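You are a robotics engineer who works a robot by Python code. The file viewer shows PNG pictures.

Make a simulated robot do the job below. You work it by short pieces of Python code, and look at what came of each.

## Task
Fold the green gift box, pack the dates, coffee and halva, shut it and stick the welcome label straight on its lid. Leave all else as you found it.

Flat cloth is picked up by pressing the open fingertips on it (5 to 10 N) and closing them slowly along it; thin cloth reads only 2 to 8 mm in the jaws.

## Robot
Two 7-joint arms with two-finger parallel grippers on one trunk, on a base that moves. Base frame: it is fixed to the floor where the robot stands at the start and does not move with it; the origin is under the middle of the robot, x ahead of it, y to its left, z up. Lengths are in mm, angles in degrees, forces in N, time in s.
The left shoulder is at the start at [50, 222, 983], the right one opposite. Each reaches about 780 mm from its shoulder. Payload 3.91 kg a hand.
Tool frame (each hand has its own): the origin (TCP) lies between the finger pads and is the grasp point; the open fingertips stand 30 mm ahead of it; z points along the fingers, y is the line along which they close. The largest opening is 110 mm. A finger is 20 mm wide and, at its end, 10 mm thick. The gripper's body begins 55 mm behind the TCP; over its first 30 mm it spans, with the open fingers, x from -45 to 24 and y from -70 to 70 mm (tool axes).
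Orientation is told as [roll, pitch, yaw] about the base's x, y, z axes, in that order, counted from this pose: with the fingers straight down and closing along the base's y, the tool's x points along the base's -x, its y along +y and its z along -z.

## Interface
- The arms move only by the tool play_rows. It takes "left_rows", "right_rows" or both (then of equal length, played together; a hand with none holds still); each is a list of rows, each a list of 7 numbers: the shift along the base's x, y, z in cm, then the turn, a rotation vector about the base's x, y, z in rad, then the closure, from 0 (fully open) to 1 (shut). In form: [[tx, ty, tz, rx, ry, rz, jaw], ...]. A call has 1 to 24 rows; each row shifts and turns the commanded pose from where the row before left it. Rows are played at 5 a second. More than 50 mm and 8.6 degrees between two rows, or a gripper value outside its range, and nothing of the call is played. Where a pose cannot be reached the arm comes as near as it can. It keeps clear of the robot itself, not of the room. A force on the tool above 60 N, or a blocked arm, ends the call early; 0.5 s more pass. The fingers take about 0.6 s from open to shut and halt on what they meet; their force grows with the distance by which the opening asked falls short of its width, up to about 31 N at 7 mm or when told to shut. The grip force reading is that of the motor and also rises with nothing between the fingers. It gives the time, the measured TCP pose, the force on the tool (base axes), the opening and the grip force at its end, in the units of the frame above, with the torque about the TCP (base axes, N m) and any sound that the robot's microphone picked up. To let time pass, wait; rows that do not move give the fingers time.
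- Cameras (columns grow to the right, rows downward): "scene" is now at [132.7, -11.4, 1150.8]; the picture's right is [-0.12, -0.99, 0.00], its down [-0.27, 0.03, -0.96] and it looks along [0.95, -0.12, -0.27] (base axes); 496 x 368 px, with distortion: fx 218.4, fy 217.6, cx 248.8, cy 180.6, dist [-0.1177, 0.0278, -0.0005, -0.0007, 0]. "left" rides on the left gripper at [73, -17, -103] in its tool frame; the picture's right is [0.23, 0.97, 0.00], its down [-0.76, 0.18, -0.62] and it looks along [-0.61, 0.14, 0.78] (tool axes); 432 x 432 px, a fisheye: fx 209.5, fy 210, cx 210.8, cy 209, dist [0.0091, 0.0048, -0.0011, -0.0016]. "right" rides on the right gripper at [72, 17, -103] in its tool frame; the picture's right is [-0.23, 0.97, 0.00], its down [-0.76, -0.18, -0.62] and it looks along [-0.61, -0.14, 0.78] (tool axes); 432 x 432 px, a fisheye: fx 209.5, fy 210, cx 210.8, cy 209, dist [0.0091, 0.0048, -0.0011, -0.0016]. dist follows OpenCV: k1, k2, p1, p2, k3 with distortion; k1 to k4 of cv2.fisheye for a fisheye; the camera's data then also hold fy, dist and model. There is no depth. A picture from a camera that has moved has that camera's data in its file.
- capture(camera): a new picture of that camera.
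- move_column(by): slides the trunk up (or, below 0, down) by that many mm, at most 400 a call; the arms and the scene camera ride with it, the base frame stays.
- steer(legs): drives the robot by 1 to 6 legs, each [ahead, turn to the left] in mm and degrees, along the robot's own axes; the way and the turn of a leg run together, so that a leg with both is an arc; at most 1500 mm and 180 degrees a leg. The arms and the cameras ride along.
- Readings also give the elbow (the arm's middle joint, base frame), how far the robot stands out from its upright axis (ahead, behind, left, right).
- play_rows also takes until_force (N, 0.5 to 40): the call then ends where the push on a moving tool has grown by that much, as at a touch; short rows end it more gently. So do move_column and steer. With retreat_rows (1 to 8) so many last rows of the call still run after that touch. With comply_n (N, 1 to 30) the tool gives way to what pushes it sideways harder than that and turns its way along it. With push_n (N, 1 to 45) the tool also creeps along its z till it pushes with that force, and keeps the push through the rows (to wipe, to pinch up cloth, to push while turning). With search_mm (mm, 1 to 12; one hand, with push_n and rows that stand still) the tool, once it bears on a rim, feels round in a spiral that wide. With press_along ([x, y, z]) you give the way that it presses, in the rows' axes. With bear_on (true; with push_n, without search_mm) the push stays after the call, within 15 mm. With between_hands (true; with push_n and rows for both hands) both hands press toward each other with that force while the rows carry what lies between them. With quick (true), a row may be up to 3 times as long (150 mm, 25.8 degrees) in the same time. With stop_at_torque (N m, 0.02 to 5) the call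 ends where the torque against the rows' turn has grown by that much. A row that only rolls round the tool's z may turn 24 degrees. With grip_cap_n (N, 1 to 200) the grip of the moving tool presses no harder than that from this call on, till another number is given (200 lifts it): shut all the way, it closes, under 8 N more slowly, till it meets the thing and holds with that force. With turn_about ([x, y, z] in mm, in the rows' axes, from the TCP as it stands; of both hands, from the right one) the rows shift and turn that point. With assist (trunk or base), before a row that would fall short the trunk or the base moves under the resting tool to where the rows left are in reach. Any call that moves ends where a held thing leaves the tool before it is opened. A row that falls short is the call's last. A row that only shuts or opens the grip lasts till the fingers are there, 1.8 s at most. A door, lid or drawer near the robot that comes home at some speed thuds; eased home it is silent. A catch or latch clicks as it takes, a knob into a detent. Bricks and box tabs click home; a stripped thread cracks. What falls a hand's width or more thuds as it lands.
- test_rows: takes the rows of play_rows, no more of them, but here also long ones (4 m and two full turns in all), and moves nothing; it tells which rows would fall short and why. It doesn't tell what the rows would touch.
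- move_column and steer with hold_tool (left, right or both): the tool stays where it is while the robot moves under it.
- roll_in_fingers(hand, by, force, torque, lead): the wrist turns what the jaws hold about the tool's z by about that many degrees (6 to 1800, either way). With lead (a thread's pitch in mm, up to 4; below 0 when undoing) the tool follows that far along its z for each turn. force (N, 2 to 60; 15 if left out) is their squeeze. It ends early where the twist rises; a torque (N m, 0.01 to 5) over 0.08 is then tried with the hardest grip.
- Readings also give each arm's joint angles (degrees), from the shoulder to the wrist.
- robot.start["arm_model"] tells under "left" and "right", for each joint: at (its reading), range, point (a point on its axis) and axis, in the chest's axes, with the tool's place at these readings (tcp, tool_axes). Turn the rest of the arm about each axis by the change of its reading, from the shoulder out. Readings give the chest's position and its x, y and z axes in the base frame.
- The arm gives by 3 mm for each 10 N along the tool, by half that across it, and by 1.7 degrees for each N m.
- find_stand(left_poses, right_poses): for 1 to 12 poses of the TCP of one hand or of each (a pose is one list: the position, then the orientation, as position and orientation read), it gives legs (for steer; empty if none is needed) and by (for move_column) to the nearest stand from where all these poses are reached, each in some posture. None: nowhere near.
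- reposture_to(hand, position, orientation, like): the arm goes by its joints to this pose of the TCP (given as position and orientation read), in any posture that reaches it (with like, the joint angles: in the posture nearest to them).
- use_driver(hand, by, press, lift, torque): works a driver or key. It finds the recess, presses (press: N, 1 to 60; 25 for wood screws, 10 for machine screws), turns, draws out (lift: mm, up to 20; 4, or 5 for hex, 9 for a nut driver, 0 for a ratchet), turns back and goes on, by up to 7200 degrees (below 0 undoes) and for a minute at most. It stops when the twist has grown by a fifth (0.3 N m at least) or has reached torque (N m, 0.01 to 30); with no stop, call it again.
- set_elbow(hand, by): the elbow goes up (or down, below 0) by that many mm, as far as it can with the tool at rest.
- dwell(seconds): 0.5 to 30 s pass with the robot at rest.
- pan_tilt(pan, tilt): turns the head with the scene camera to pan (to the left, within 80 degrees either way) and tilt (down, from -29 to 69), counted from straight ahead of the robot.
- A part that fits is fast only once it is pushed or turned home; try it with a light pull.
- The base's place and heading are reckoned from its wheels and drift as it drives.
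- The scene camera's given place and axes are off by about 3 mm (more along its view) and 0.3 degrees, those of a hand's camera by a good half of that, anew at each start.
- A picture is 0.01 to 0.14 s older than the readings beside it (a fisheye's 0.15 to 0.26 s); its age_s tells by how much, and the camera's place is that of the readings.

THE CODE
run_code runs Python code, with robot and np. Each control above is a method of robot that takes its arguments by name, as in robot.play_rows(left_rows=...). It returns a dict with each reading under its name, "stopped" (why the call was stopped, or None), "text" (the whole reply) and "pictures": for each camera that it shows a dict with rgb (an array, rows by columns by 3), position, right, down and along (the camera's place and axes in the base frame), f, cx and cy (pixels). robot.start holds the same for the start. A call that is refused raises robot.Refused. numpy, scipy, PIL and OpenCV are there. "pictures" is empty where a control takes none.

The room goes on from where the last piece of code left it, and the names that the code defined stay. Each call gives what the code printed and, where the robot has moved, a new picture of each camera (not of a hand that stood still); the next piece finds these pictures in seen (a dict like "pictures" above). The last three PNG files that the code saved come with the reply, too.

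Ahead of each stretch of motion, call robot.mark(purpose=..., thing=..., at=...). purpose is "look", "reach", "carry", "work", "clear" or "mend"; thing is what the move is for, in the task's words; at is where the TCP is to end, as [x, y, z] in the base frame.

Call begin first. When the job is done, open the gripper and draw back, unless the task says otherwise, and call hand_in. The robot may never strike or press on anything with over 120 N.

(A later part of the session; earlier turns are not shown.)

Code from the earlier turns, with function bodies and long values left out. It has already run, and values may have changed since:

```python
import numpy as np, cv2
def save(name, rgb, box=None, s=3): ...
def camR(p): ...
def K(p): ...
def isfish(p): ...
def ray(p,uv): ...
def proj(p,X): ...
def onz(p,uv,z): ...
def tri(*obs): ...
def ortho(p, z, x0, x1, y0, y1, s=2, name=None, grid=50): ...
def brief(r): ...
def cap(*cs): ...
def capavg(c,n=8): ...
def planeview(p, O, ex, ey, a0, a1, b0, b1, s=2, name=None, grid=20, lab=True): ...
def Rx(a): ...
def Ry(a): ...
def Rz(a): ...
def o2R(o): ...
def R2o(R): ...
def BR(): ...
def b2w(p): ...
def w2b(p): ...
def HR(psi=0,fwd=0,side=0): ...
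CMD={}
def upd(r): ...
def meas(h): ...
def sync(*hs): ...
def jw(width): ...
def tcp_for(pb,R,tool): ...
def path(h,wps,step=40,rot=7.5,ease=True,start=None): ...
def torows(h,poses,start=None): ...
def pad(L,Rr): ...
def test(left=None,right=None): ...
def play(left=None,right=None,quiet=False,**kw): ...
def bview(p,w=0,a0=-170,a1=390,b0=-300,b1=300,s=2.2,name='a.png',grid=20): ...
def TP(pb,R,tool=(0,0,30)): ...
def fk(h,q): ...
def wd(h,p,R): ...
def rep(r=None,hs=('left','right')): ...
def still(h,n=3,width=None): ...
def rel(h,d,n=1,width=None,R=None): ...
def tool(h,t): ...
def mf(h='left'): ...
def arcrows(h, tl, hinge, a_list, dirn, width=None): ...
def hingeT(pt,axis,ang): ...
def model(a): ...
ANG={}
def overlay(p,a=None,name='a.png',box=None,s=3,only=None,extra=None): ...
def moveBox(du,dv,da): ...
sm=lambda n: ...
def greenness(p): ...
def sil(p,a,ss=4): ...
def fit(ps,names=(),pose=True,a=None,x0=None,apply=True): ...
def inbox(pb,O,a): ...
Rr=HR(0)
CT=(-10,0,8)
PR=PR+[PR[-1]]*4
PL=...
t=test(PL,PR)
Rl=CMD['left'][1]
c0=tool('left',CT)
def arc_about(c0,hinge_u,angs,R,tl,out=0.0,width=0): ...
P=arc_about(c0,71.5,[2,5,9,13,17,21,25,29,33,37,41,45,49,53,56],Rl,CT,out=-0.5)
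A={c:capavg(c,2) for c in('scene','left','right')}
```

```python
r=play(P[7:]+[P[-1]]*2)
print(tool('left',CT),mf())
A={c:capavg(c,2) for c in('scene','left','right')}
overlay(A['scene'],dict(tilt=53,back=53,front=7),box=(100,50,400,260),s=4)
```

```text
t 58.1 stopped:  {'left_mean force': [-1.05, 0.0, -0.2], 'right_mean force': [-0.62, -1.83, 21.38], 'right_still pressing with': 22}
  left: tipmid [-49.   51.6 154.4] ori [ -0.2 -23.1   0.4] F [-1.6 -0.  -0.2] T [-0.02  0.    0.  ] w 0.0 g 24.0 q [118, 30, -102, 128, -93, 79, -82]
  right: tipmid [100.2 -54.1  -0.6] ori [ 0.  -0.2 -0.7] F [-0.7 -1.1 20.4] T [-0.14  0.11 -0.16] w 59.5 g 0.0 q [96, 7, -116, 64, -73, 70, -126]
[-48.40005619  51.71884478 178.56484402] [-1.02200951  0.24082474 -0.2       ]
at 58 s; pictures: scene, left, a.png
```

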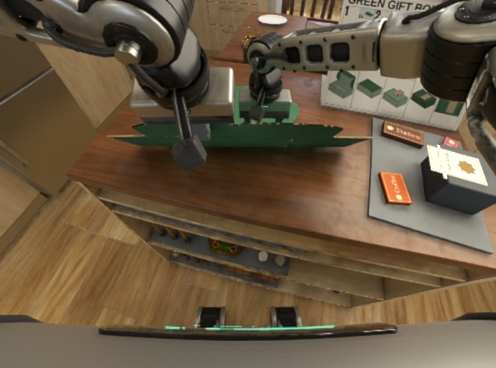

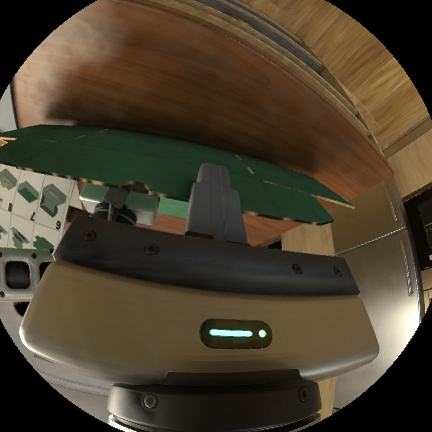

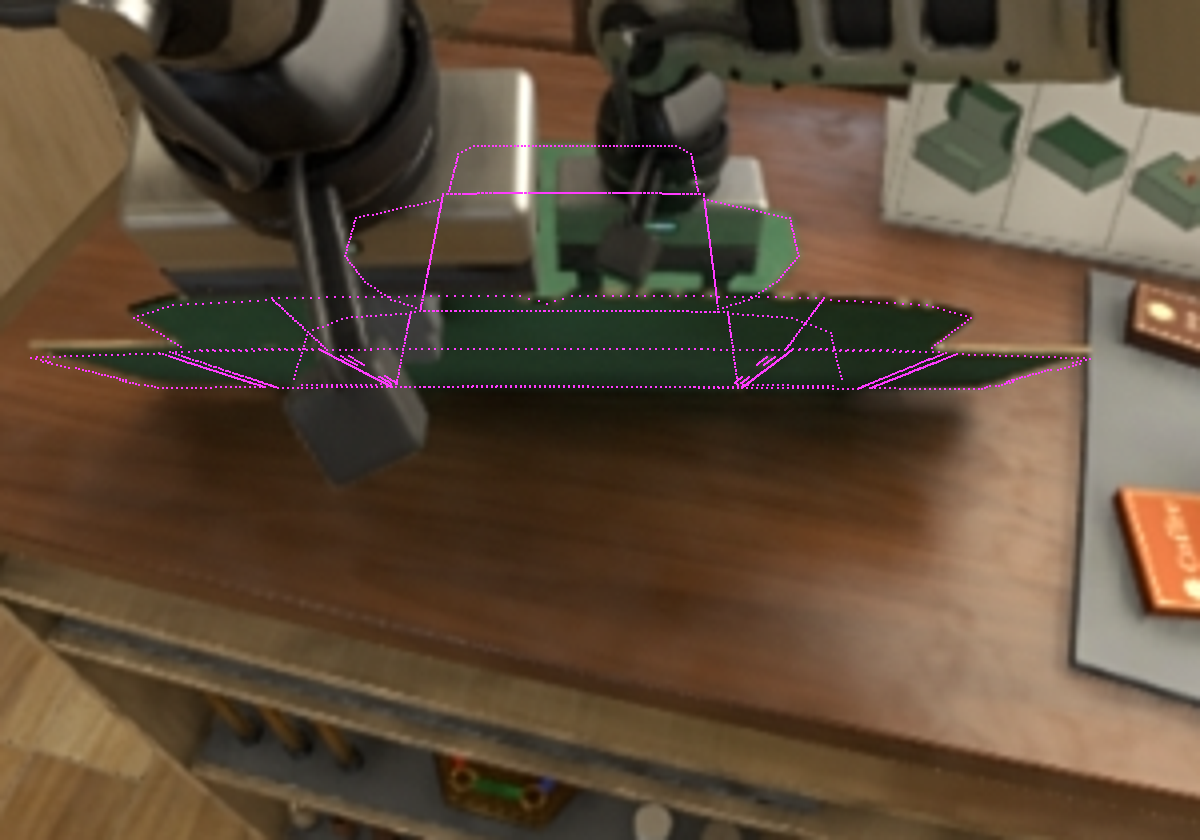

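```python
P=arc_about(c0,71.5,[52,47,41,35,28,20,12,4],Rl,CT,out=0)
P=[(p+BR()@np.array([-d,-d*0.5,0]),R,j) for (p,R,j),d in zip(P,[0,0,0,2,6,11,14,14])]
t=test(P)
if 'short' not in t['text']:
    robot.mark(purpose="clear",thing="green gift box",at=list(P[-1][0]))
    play(P)
    A={c:capavg(c,2) for c in('scene','left','right')}
    ANG.update(tilt=38,back=38,front=0); fit([A['scene']],['tilt','back','front'])
    overlay(A['scene'],box=(100,50,400,260),s=4)
```

```text
every row is in reach
t 60.3 stopped:  {'right_still pressing with': 22}
  left: tipmid [-158.3   44.7  -11.8] ori [ -0.2 -23.1   0.4] F [ 0.   0.1 -1.1] T [-0.   -0.02 -0.01] w 0.0 g 24.6 q [97, 13, -123, 142, -129, 82, -43]
  right: tipmid [ 99.9 -53.9  -0.8] ori [ 0.1 -0.4 -0.5] F [-1.3 -1.9 22.7] T [-0.11  0.13 -0.08] w 59.5 g 0.1 q [96, 7, -116, 64, -73, 70, -126]
fit [ 3.42 -1.76  0.17] {'tilt': np.float64(16.7), 'back': np.float64(16.6), 'front': np.float64(-1.0)} BOX [690.3 195.4 883. ] 13.43
at 60 s; pictures: scene, left, a.png
```

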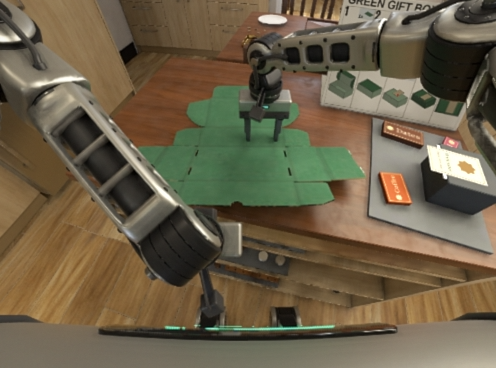

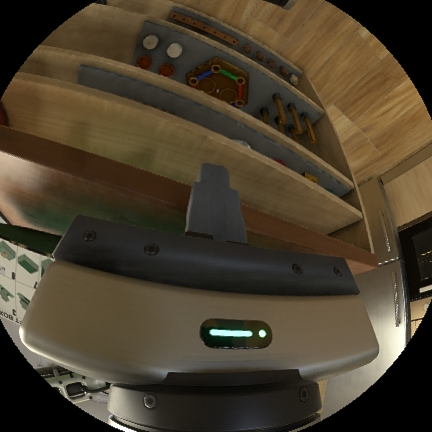

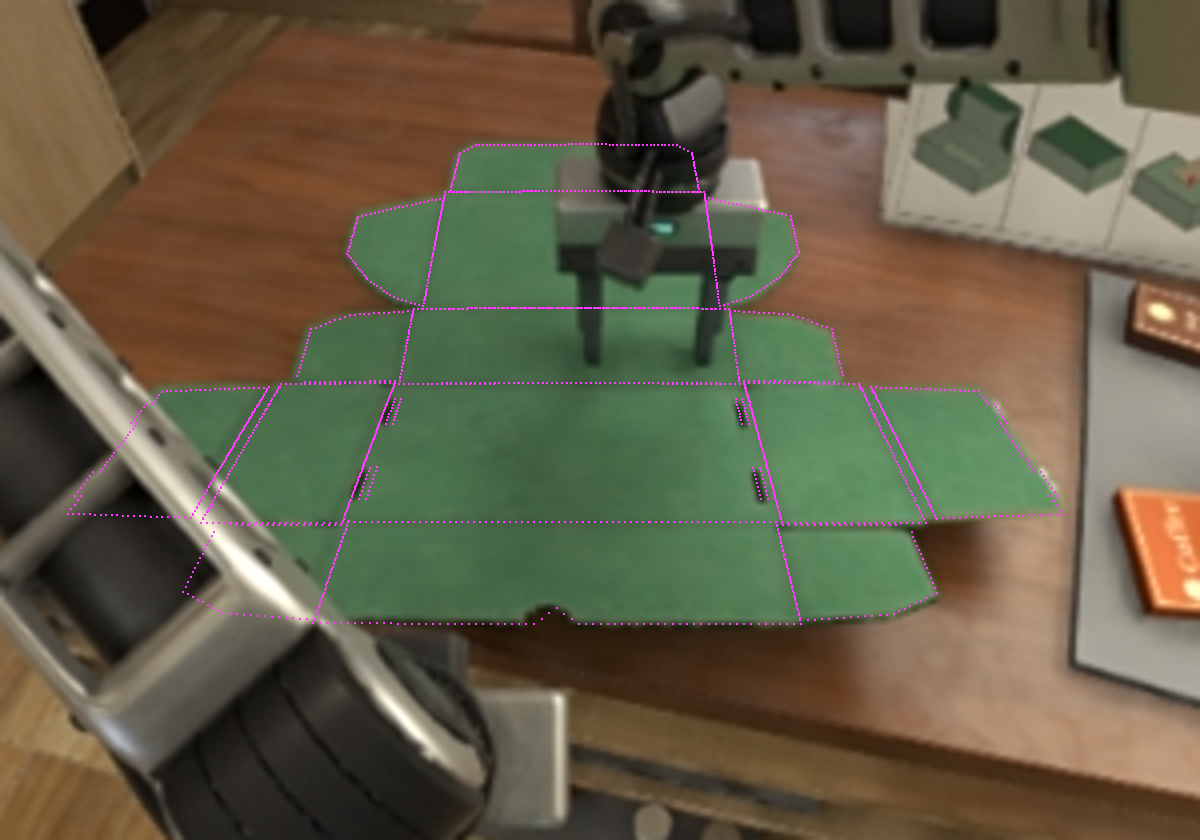

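```python
Rr=HR(0)
robot.mark(purpose="reach",thing="green gift box",at=list(TP([30,-68,0],Rr)))
sync('right'); p,R_=CMD['right']; CMD['right']=(p+np.array([0,0,-6.]),R_)
play(right=path('right',[(TP([98,-55,16],Rr),Rr,60,3),(TP([45,-66,32],Rr),Rr,50,3),(TP([30,-68,22],Rr),Rr,50,2)])); sync('right')
robot.mark(purpose="work",thing="green gift box",at=list(TP([30,-68,0],Rr)))
play(right=path('right',[(TP([30,-68,-5],Rr),Rr,50,7)]),until_force=5)
play(right=still('right',4),push_n=25,bear_on=True)
A={c:capavg(c,2) for c in('scene','left','right')}
ANG.update(tilt=0,back=17,front=0); fit([A['scene']],['back'])
overlay(A['scene'],box=(100,50,400,260),s=4)
```

```text
t 62.2 stopped:  
  left: tipmid [-160.4   45.8  -11.5] ori [ -0.2 -23.    0.1] F [0.1 0.2 1. ] T [-0.03  0.02  0.02] w 0.0 g 24.3 q [97, 13, -123, 142, -129, 82, -43]
  right: tipmid [ 30.  -69.4  18.6] ori [-0.1  0.4  0.3] F [-0.2  0.  -0.1] T [ 0.    0.   -0.04] w 50.2 g 0.1 q [102, 16, -117, 89, -76, 67, -114]
t 64.2 stopped: stopped in row 7 (right hand): the force on the tool changed by as much as was asked; the commanded pose now l 
  left: tipmid [-160.5   45.8  -11.7] ori [ -0.2 -23.    0.1] F [-0.2 -0.9  0. ] T [ 0.01 -0.03 -0.02] w 0.0 g 24.5 q [97, 13, -123, 142, -129, 82, -43]
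  right: tipmid [ 29.3 -68.3  -0.7] ori [-0.1  0.3  0.4] F [-0.8  0.2  0.2] T [0.01 0.01 0.02] w 50.2 g 0.1 q [100, 16, -118, 88, -78, 66, -114]
t 65.1 stopped:  {'left_mean force': [-0.07, 0.04, 0.25], 'right_mean force': [-1.56, -3.44, 16.87], 'right_still pressing with': 25}
  left: tipmid [-162.2   45.4  -10.8] ori [ -0.3 -23.1   0.1] F [ 0.6 -0.1 -0.3] T [-0.02  0.03 -0.03] w 0.0 g 24.2 q [97, 13, -123, 142, -129, 82, -43]
  right: tipmid [ 29.4 -68.2  -1. ] ori [ 0.  -0.2  0.4] F [-3.9 -4.1 25. ] T [-0.12  0.13  0.04] w 50.2 g 0.1 q [100, 16, -118, 88, -78, 66, -113]
fit [-4.62  2.54 -0.47] {'back': np.float64(16.8)} BOX [685.2 196.8 883. ] 12.96
at 65 s; pictures: scene, right, a.png
```

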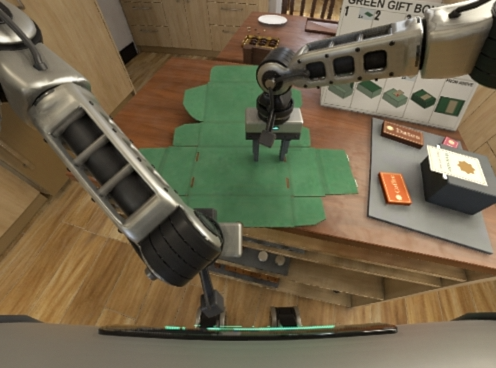

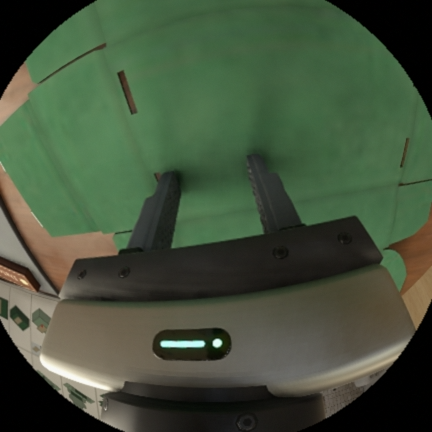

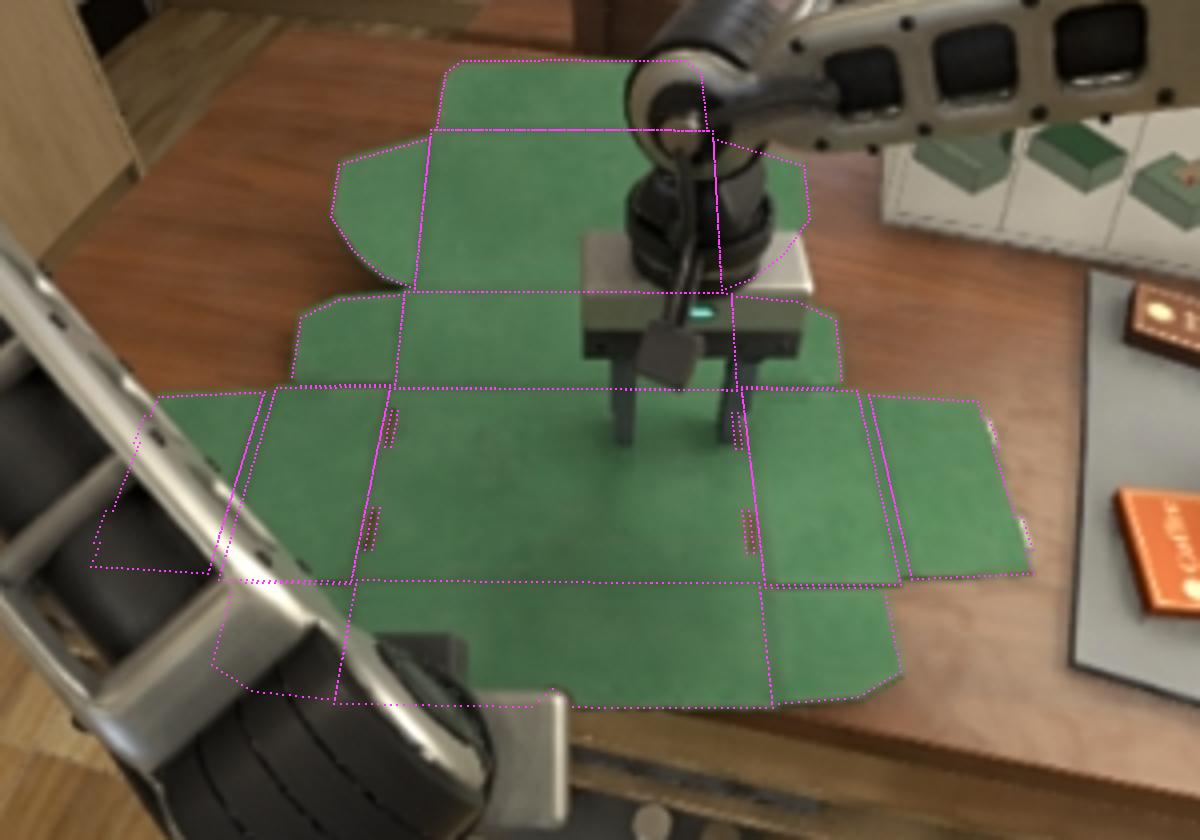

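```python
sync('left'); Rl=HR(0,fwd=23)
robot.mark(purpose="reach",thing="green gift box",at=list(TP([-144,48,-2],Rl,CT)))
play(path('left',[(TP([-151,48,-2],Rl,CT),Rl,0,2)]),quiet=True)
play(rel('left',[12,0,0],4),until_force=2)
c0=tool('left',CT); print(c0)
def fw(a,r,v,tl,R): return (TP([-71.5-r*np.cos(np.radians(a)),v,-1+r*np.sin(np.radians(a))],R,tl),R,1.0)
r0=-71.5-c0[0]
P=[fw(a,r0-0.5,48+max(0,a-30)*0.25,CT,Rl) for a in(4,10,17,25,34,44,55,66)]
TIPF=(-10,0,30)
P+=[fw(a,r,57+(a-66)*0.3,TIPF,Rl) for a,r in((77,52),(88,54),(99,56),(110,57),(120,58),(128,58))]
t=test(P)
if 'short' not in t['text']:
    robot.mark(purpose="work",thing="green gift box",at=list(P[-1][0]))
    play(P+[P[-1]]*2); print(mf())
    A={c:capavg(c,2) for c in('scene','left','right')}
    ANG['front']=129; overlay(A['scene'],box=(100,50,400,260),s=4); overlay(A['right'],name='b.png',box=(0,0,432,260),s=3)
```

```text
t 67.4 stopped: stopped in row 4 (left hand): the force on the tool changed by as much as was asked; the commanded pose now li {'right_still pressing with': 25}
  left: tipmid [-143.    49.2  -26. ] ori [ -0.1 -23.3   0. ] F [-0.5 -0.5  0.4] T [ 0.02 -0.02 -0.02] w 0.0 g 24.0 q [96, 15, -126, 140, -132, 79, -46]
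  right: tipmid [ 34.7 -70.3  -1. ] ori [-0.1 -0.2  0.6] F [-2.9 -5.1 24.3] T [-0.16  0.12  0.15] w 50.2 g 0.5 q [100, 16, -118, 88, -78, 66, -113]
[-142.55914276   49.27178116   -1.79210483]
every row is in reach
t 70.8 stopped:  {'left_mean force': [-2.39, -3.3, 1.82], 'right_mean force': [0.09, 0.75, 23.86], 'right_still pressing with': 25}
  left: tipmid [-46.2  73.4  41.3] ori [ -0.4 -22.5  -0.1] F [-2.8 -3.1  1.6] T [-0.04  0.05 -0.07] w 0.0 g 24.2 q [109, 31, -119, 131, -114, 69, -75]
  right: tipmid [ 36.7 -68.6   0.1] ori [ 0.1 -0.6 -0.3] F [ 0.8  0.5 24.6] T [-0.15  0.09 -0.41] w 50.3 g 0.1 q [100, 16, -118, 87, -78, 66, -112]
[-3.06920534 -2.67994004  1.82      ]
at 71 s; pictures: scene, left, a.png, b.png
```

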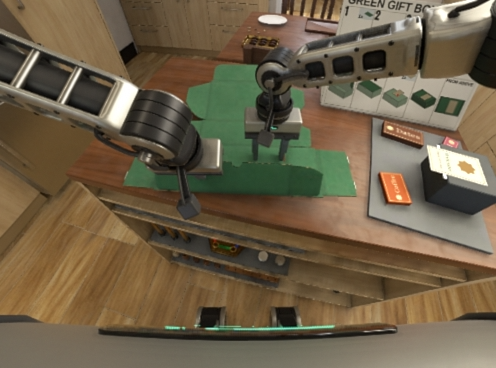

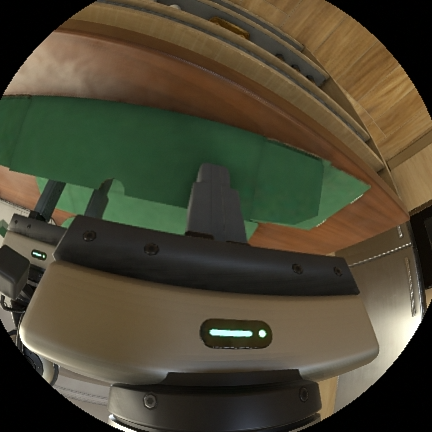

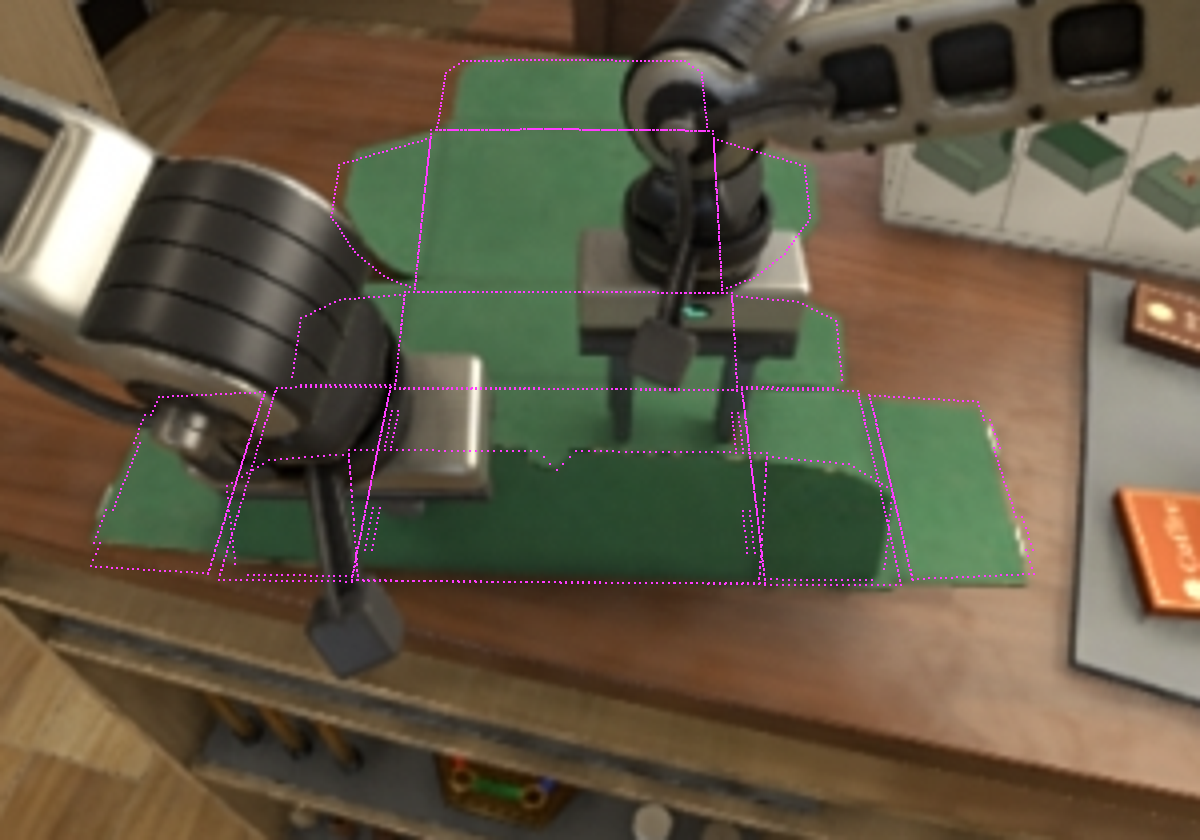

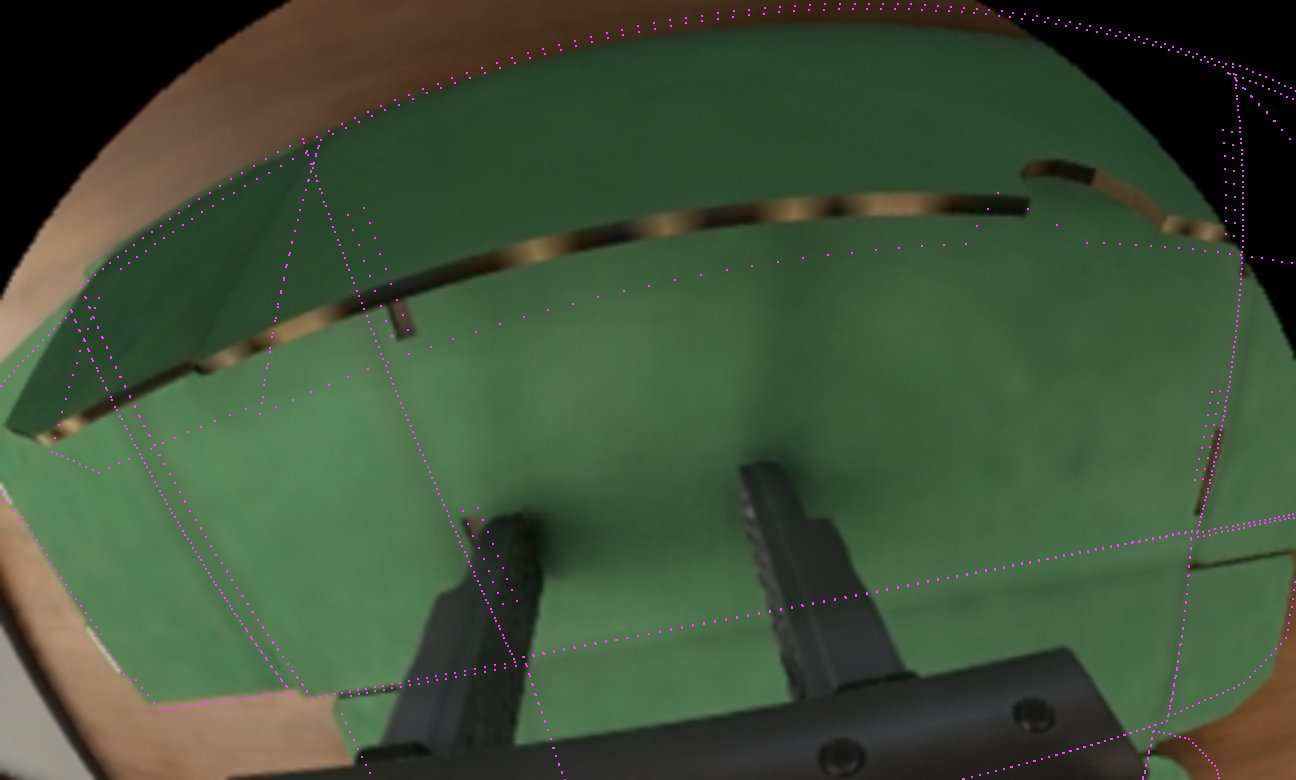

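```python
ANG['front']=122
fit([A['scene'],A['left'],A['right']],['back','front'])
def fwrel(angs,r=58,v=None,tl=TIPF):
    R=CMD['left'][1]; v=tool('left',tl)[1] if v is None else v
    return [fw(a,r,v,tl,R) for a in angs]
q=tool('left',TIPF); print(q, np.degrees(np.arctan2(q[2]+1,-71.5-q[0])), np.hypot(q[2]+1,-71.5-q[0]))
P=fwrel([112,98,84,70,60],r=55)
robot.mark(purpose="clear",thing="green gift box",at=list(P[-1][0]))
play(P)
A={c:capavg(c,2) for c in('scene','left','right')}
ANG['front']=80; fit([A['scene'],A['left'],A['right']],['back','front'])
overlay(A['scene'],box=(100,50,400,260),s=4); overlay(A['right'],name='b.png',box=(0,0,432,260),s=3); overlay(A['left'],name='c.png',box=(0,0,432,260),s=3)
```

```text
fit [ 5.48  1.28 -2.95] {'back': np.float64(17.4), 'front': np.float64(122.6)} BOX [690.3 199.3 883. ] 10.01
[-46.09595824  69.79876346  45.11112378] 118.85172597815543 52.64599770111557
t 72.3 stopped:  {'right_still pressing with': 25}
  left: tipmid [-108.1   70.9   42.8] ori [ -0.  -22.7   3. ] F [-1.   0.4 -0.8] T [ 0.    0.   -0.01] w 0.0 g 24.5 q [109, 29, -119, 141, -117, 73, -64]
  right: tipmid [ 34.8 -68.2   0.1] ori [ 0.1 -0.6  2.7] F [ 0.3 -0.4 24.3] T [-0.16  0.11 -0.41] w 50.3 g 0.0 q [100, 16, -118, 87, -78, 66, -112]
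fit [-0.88 -0.64  0.42] {'back': np.float64(18.2), 'front': np.float64(70.1)} BOX [689.5 198.5 883. ] 10.43
at 72 s; pictures: scene, left, a.png, b.png, c.png
```

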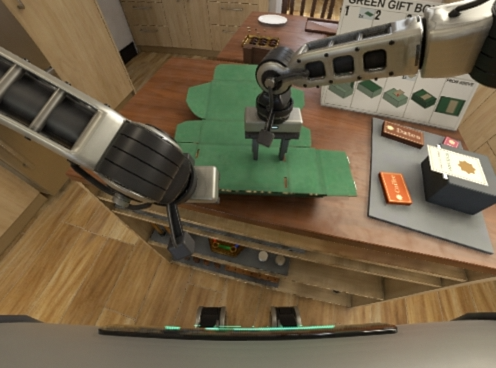

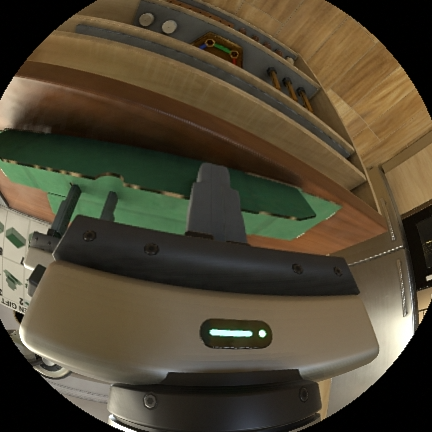

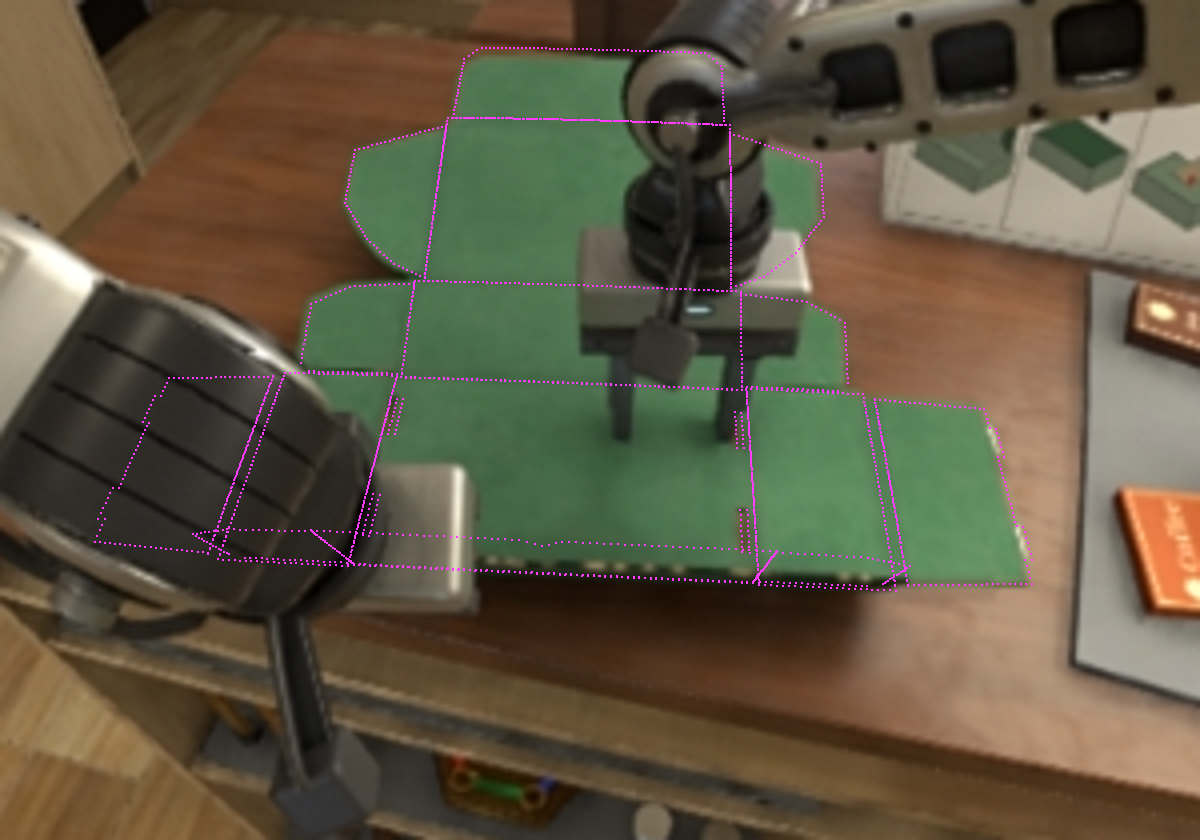

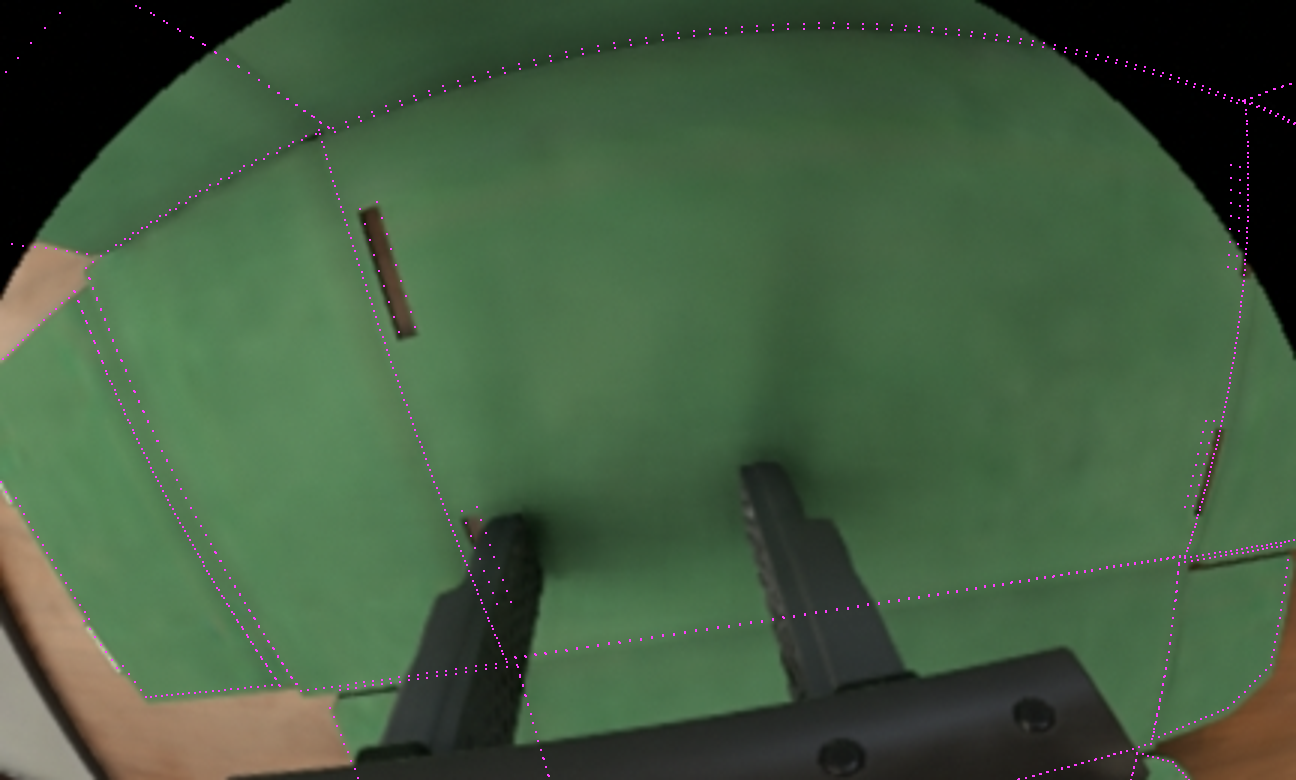

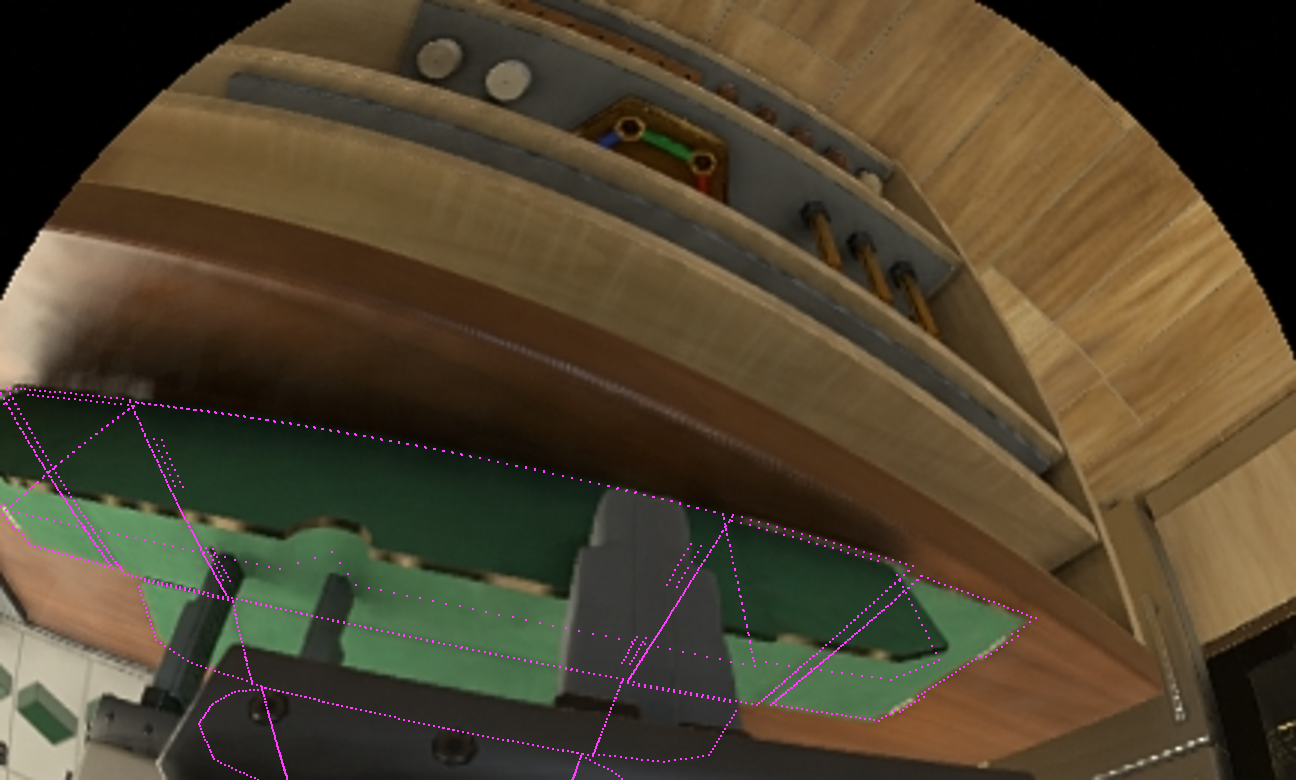

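```python
r=robot.dwell(seconds=0.6); upd(r); print('mean',mf())
v0=tool('left',TIPF)[1]
P=[]
for a,r_,f in((75,55,23),(92,56,23),(109,57,21),(126,57,18),(142,56,14),(155,54,10),(165,52,6)):
    R_=HR(0,fwd=f); tl=TIPF if a<140 else (0,0,30)
    P.append(fw(a,r_ if a<140 else r_-6,v0+2,tl,R_))
R_=HR(0,fwd=3); P.append((TP([-28,v0+2,10],R_),R_,1.0))
t=test(P)
if 'short' not in t['text']:
    robot.mark(purpose="work",thing="green gift box",at=list(P[-1][0]))
    play(P)
    play(rel('left',[0,0,-10],4),until_force=12)
    A={c:capavg(c,2) for c in('scene','left','right')}
    ANG['front']=175; overlay(A['right'],name='b.png',box=(0,0,432,260),s=3)
```

```text
mean [-0.11885645  0.45910036  0.34      ]
every row is in reach
t 74.9 stopped:  {'right_still pressing with': 25}
  left: tipmid [-29.2  73.7  23.4] ori [ 0.2 -3.2 -0. ] F [-7.4  4.7 23.2] T [ 0.11 -0.07  0.03] w 0.0 g 24.1 q [105, 28, -118, 109, -87, 66, -106]
  right: tipmid [ 35.1 -67.7   0.1] ori [ 0.1 -0.8  2.4] F [ 1.4 -0.7 27.5] T [-0.2   0.1  -0.29] w 50.3 g 0.0 q [100, 15, -118, 87, -79, 65, -112]
t 76.2 stopped: stopped in row 4 (left hand): the force on the tool changed by as much as was asked; the commanded pose now li {'right_still pressing with': 25}
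  left: tipmid [-26.2  73.6  18.2] ori [ 0.1 -3.2 -0. ] F [-4.8 -0.   7.4] T [ 0.06  0.04 -0.01] w 0.0 g 24.5 q [104, 29, -118, 109, -88, 66, -106]
  right: tipmid [ 35.2 -67.8   0.1] ori [ 0.  -0.7  2.6] F [ 1.4  0.6 24.6] T [-0.17  0.11 -0.32] w 50.3 g 0.0 q [100, 16, -118, 87, -79, 65, -112]
at 76 s; pictures: scene, left, b.png
```

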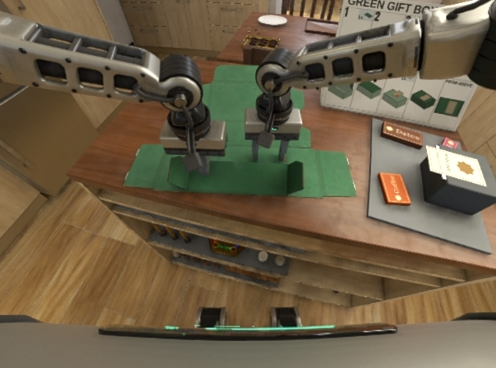

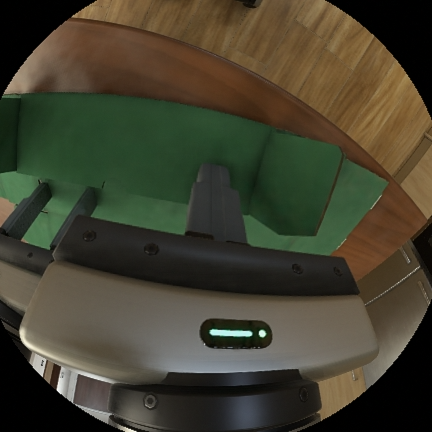

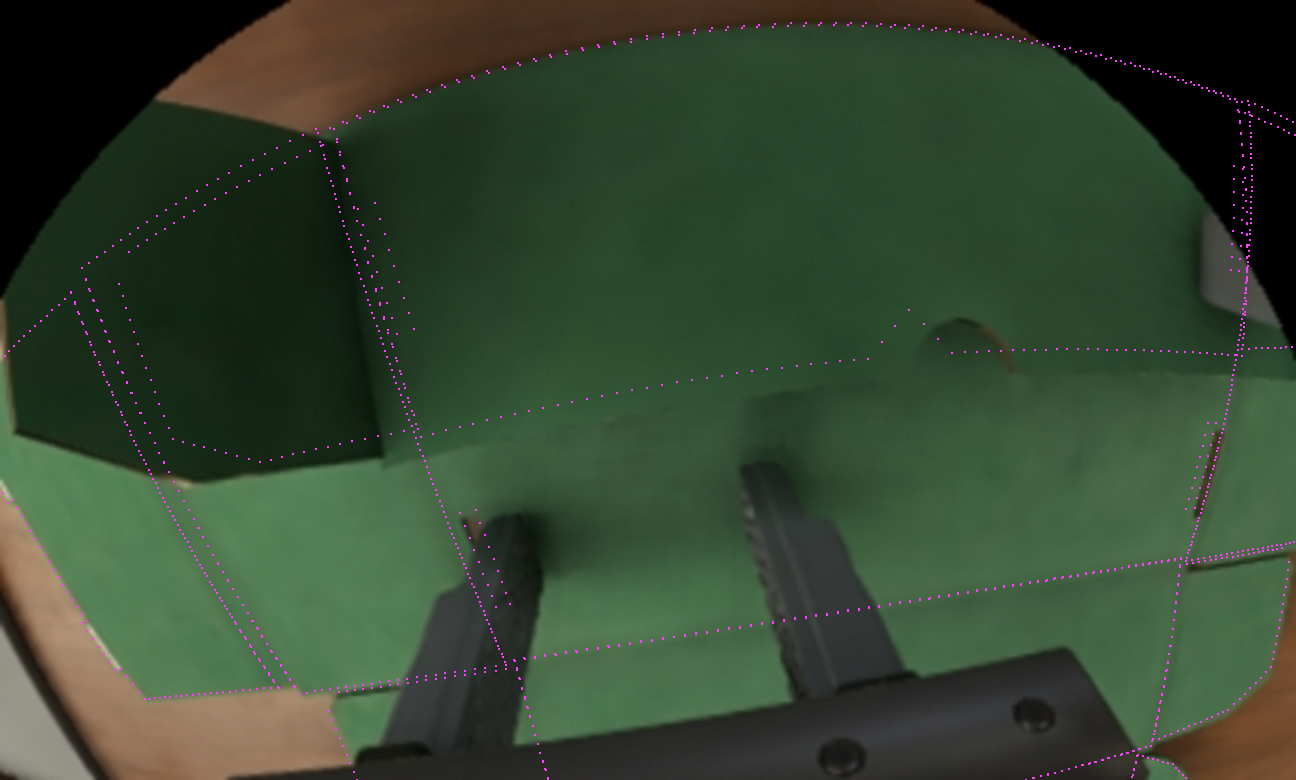

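```python
sync('left')
P=[]
for a,r_,f in((140,54,10),(122,56,14),(104,57,18),(86,58,20),(70,60,20),(60,62,20)):
    R_=HR(0,fwd=f); P.append(fw(a,r_,72,TIPF,R_))
robot.mark(purpose="clear",thing="green gift box",at=list(P[-1][0]))
play(P+[P[-1]]*2); print(mf())
A={c:capavg(c,2) for c in('scene','left','right')}
ANG.update(front=80,earfL=-20,earfR=-20); overlay(A['scene'],box=(100,50,400,260),s=4); overlay(A['right'],name='b.png',box=(0,0,432,260),s=3); overlay(A['left'],name='c.png',box=(0,0,432,260),s=3)
```

```text
t 77.9 stopped:  {'left_mean force': [-0.04, -0.01, -0.13], 'right_mean force': [0.42, -0.06, 25.22], 'right_still pressing with': 25}
  left: tipmid [-112.5   72.6   46.7] ori [  0.2 -19.5  -0.1] F [-0.1  0.7  0.2] T [-0.   -0.01  0.  ] w 0.0 g 24.6 q [111, 30, -120, 141, -112, 70, -69]
  right: tipmid [ 35.2 -67.8   0.1] ori [ 0.  -0.5  2.6] F [ 0.8  0.3 23.7] T [-0.18  0.13 -0.31] w 50.3 g 0.1 q [100, 16, -118, 87, -78, 66, -112]
[-0.04114938 -0.00259392 -0.13      ]
at 78 s; pictures: scene, left, a.png, b.png, c.png
```

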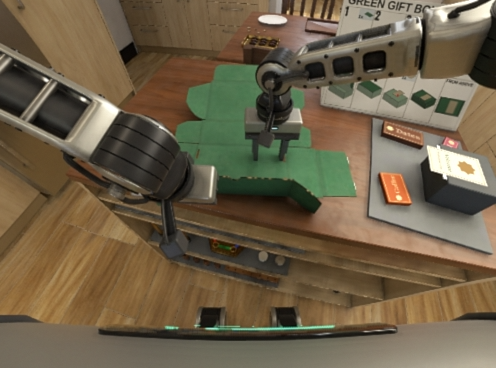

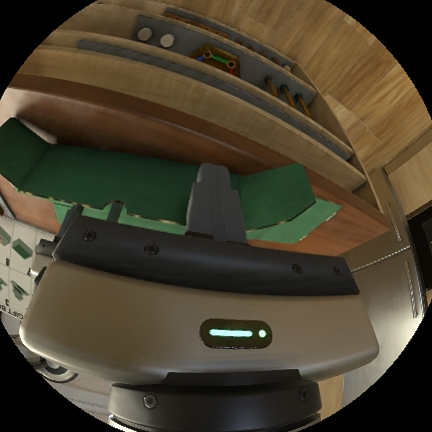

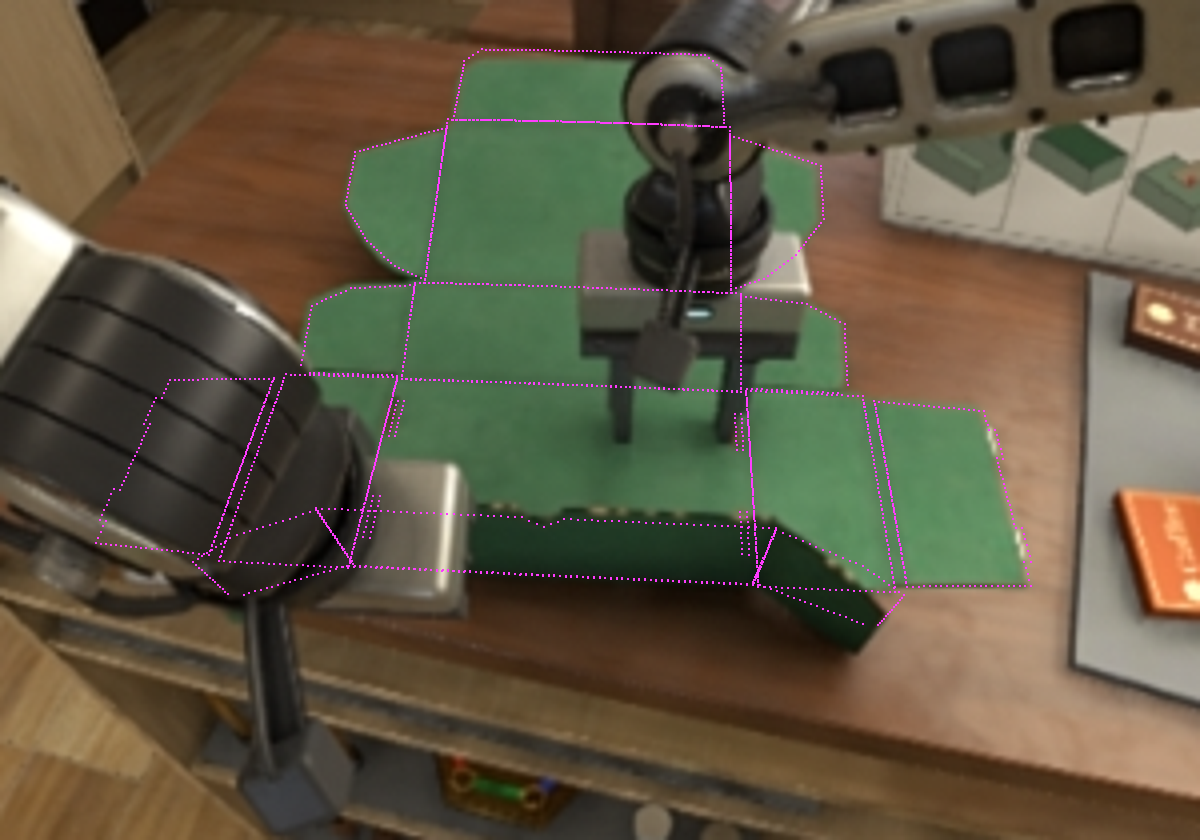

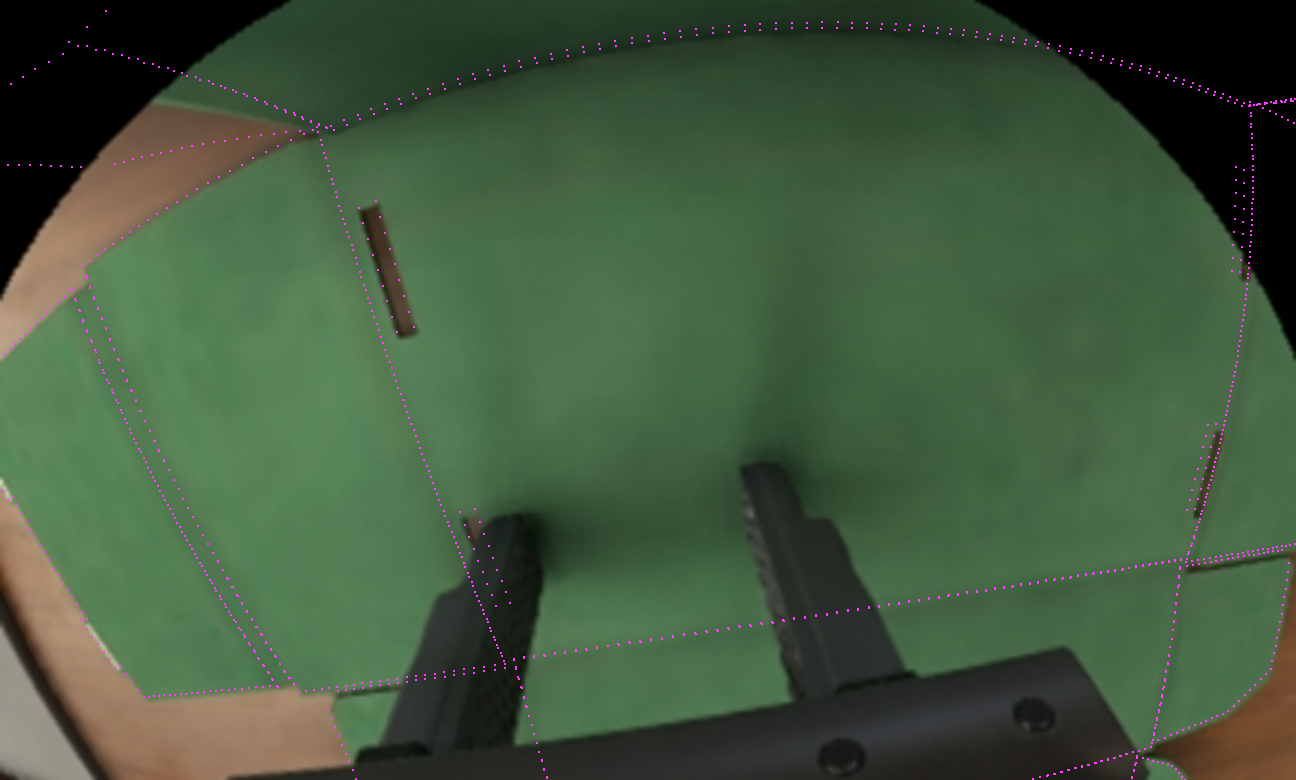

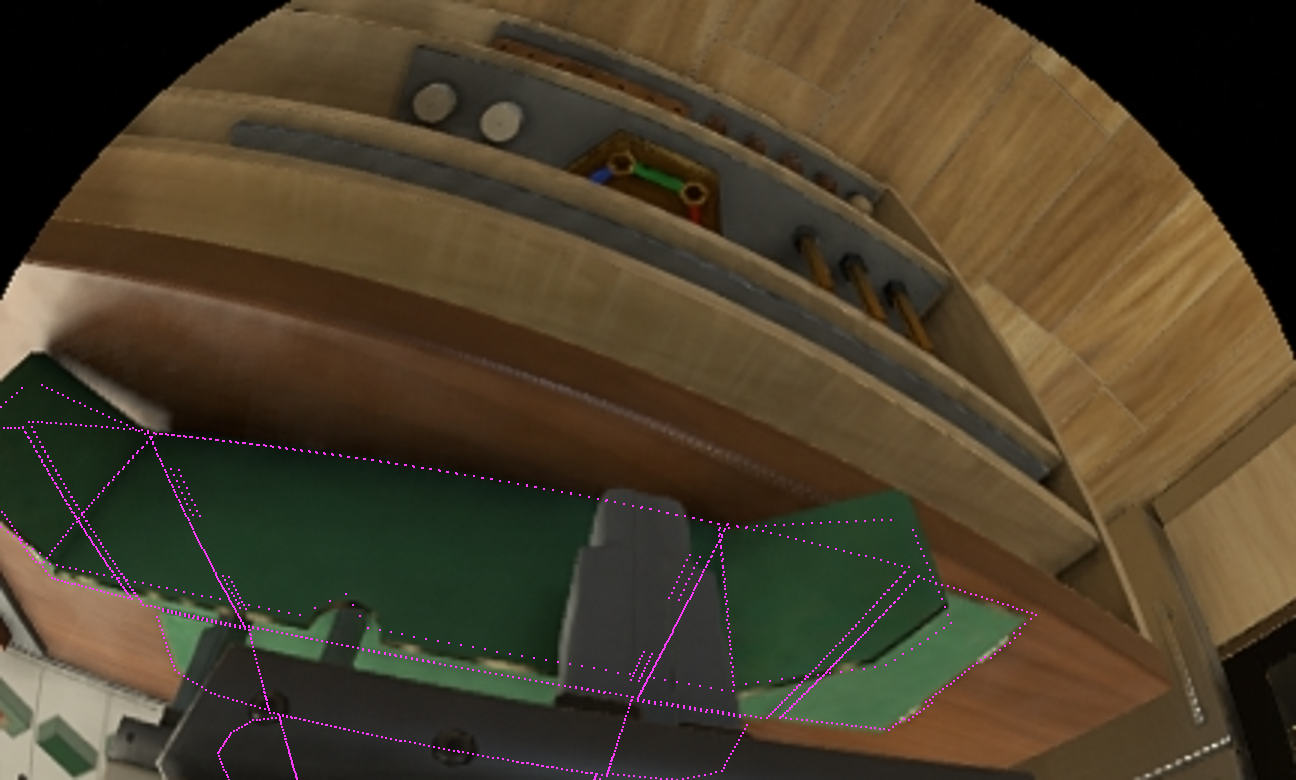

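```python
sync('left')
def earpos(beta,su,sv,r=46,w=10,du=0,hv=13):
    # su=-1 front,+1 back ; sv=+1 left,-1 right ; centre of the shut fingertips that holds the ear at beta
    b=np.radians(beta); e=np.array([-su*np.sin(b),sv*np.cos(b)]); n=np.array([-su*np.cos(b),-sv*np.sin(b)])
    c=np.array([su*(71.5+du),sv*108.5])+r*e-n*(1+10*abs(n[0])+hv*abs(n[1]))
    return [c[0],c[1],w]
R_=HR(3,fwd=8); Rv=HR(3)
P1=path('left',[(TP([-122,98,30],HR(2,fwd=12)),HR(2,fwd=12),0,2),(TP([-120,124,12],HR(3,fwd=4)),HR(3,fwd=4),0,2)])
P2=[(TP(earpos(b,-1,1,du=1),Rv),Rv,1.0) for b in(-30,-12,6,24,42,60,78,96,112,128,142,152)]
t=test(P1+P2)
if 'short' not in t['text']:
    robot.mark(purpose="work",thing="green gift box",at=list(P2[-1][0]))
    play(P1+P2)
    play([(TP(earpos(b,-1,1,du=2),Rv),Rv,1.0) for b in(157,162,167,172)],until_force=4)
    A={c:capavg(c,2) for c in('scene','left','right')}
    ANG.update(front=80,earfL=165,earfR=-33); overlay(A['scene'],box=(100,50,400,260),s=4); overlay(A['left'],name='c.png',box=(0,0,432,260),s=3)
```

```text
every row is in reach
t 81.4 stopped:  {'right_still pressing with': 25}
  left: tipmid [-37.5  75.5   8.3] ori [ 0.2 -0.2  3.2] F [-0.2  0.5  0.1] T [ 0.01 -0.02 -0.05] w 0.0 g 24.2 q [105, 28, -120, 109, -84, 65, -104]
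  right: tipmid [ 37.2 -69.5   0.7] ori [ 0.  -0.5  2.5] F [ 0.2 -1.7 25. ] T [-0.15  0.1  -0.34] w 50.2 g 0.0 q [100, 16, -118, 87, -78, 66, -112]
t 82.9 stopped: stopped in row 4 (left hand): the force on the tool changed by as much as was asked; the commanded pose now li {'right_still pressing with': 25}
  left: tipmid [-49.5  66.6   9.9] ori [ 0.1 -0.2  3.2] F [ 1.3  0.3 -0.1] T [0.   0.   0.01] w 0.0 g 24.4 q [105, 27, -120, 111, -85, 64, -101]
  right: tipmid [ 36.8 -69.4   0.7] ori [ 0.1 -0.4  2.8] F [ 0.2 -1.1 25.2] T [-0.11  0.07 -0.06] w 50.3 g 0.0 q [100, 16, -118, 87, -79, 66, -113]
at 83 s; pictures: scene, left, a.png, c.png
```

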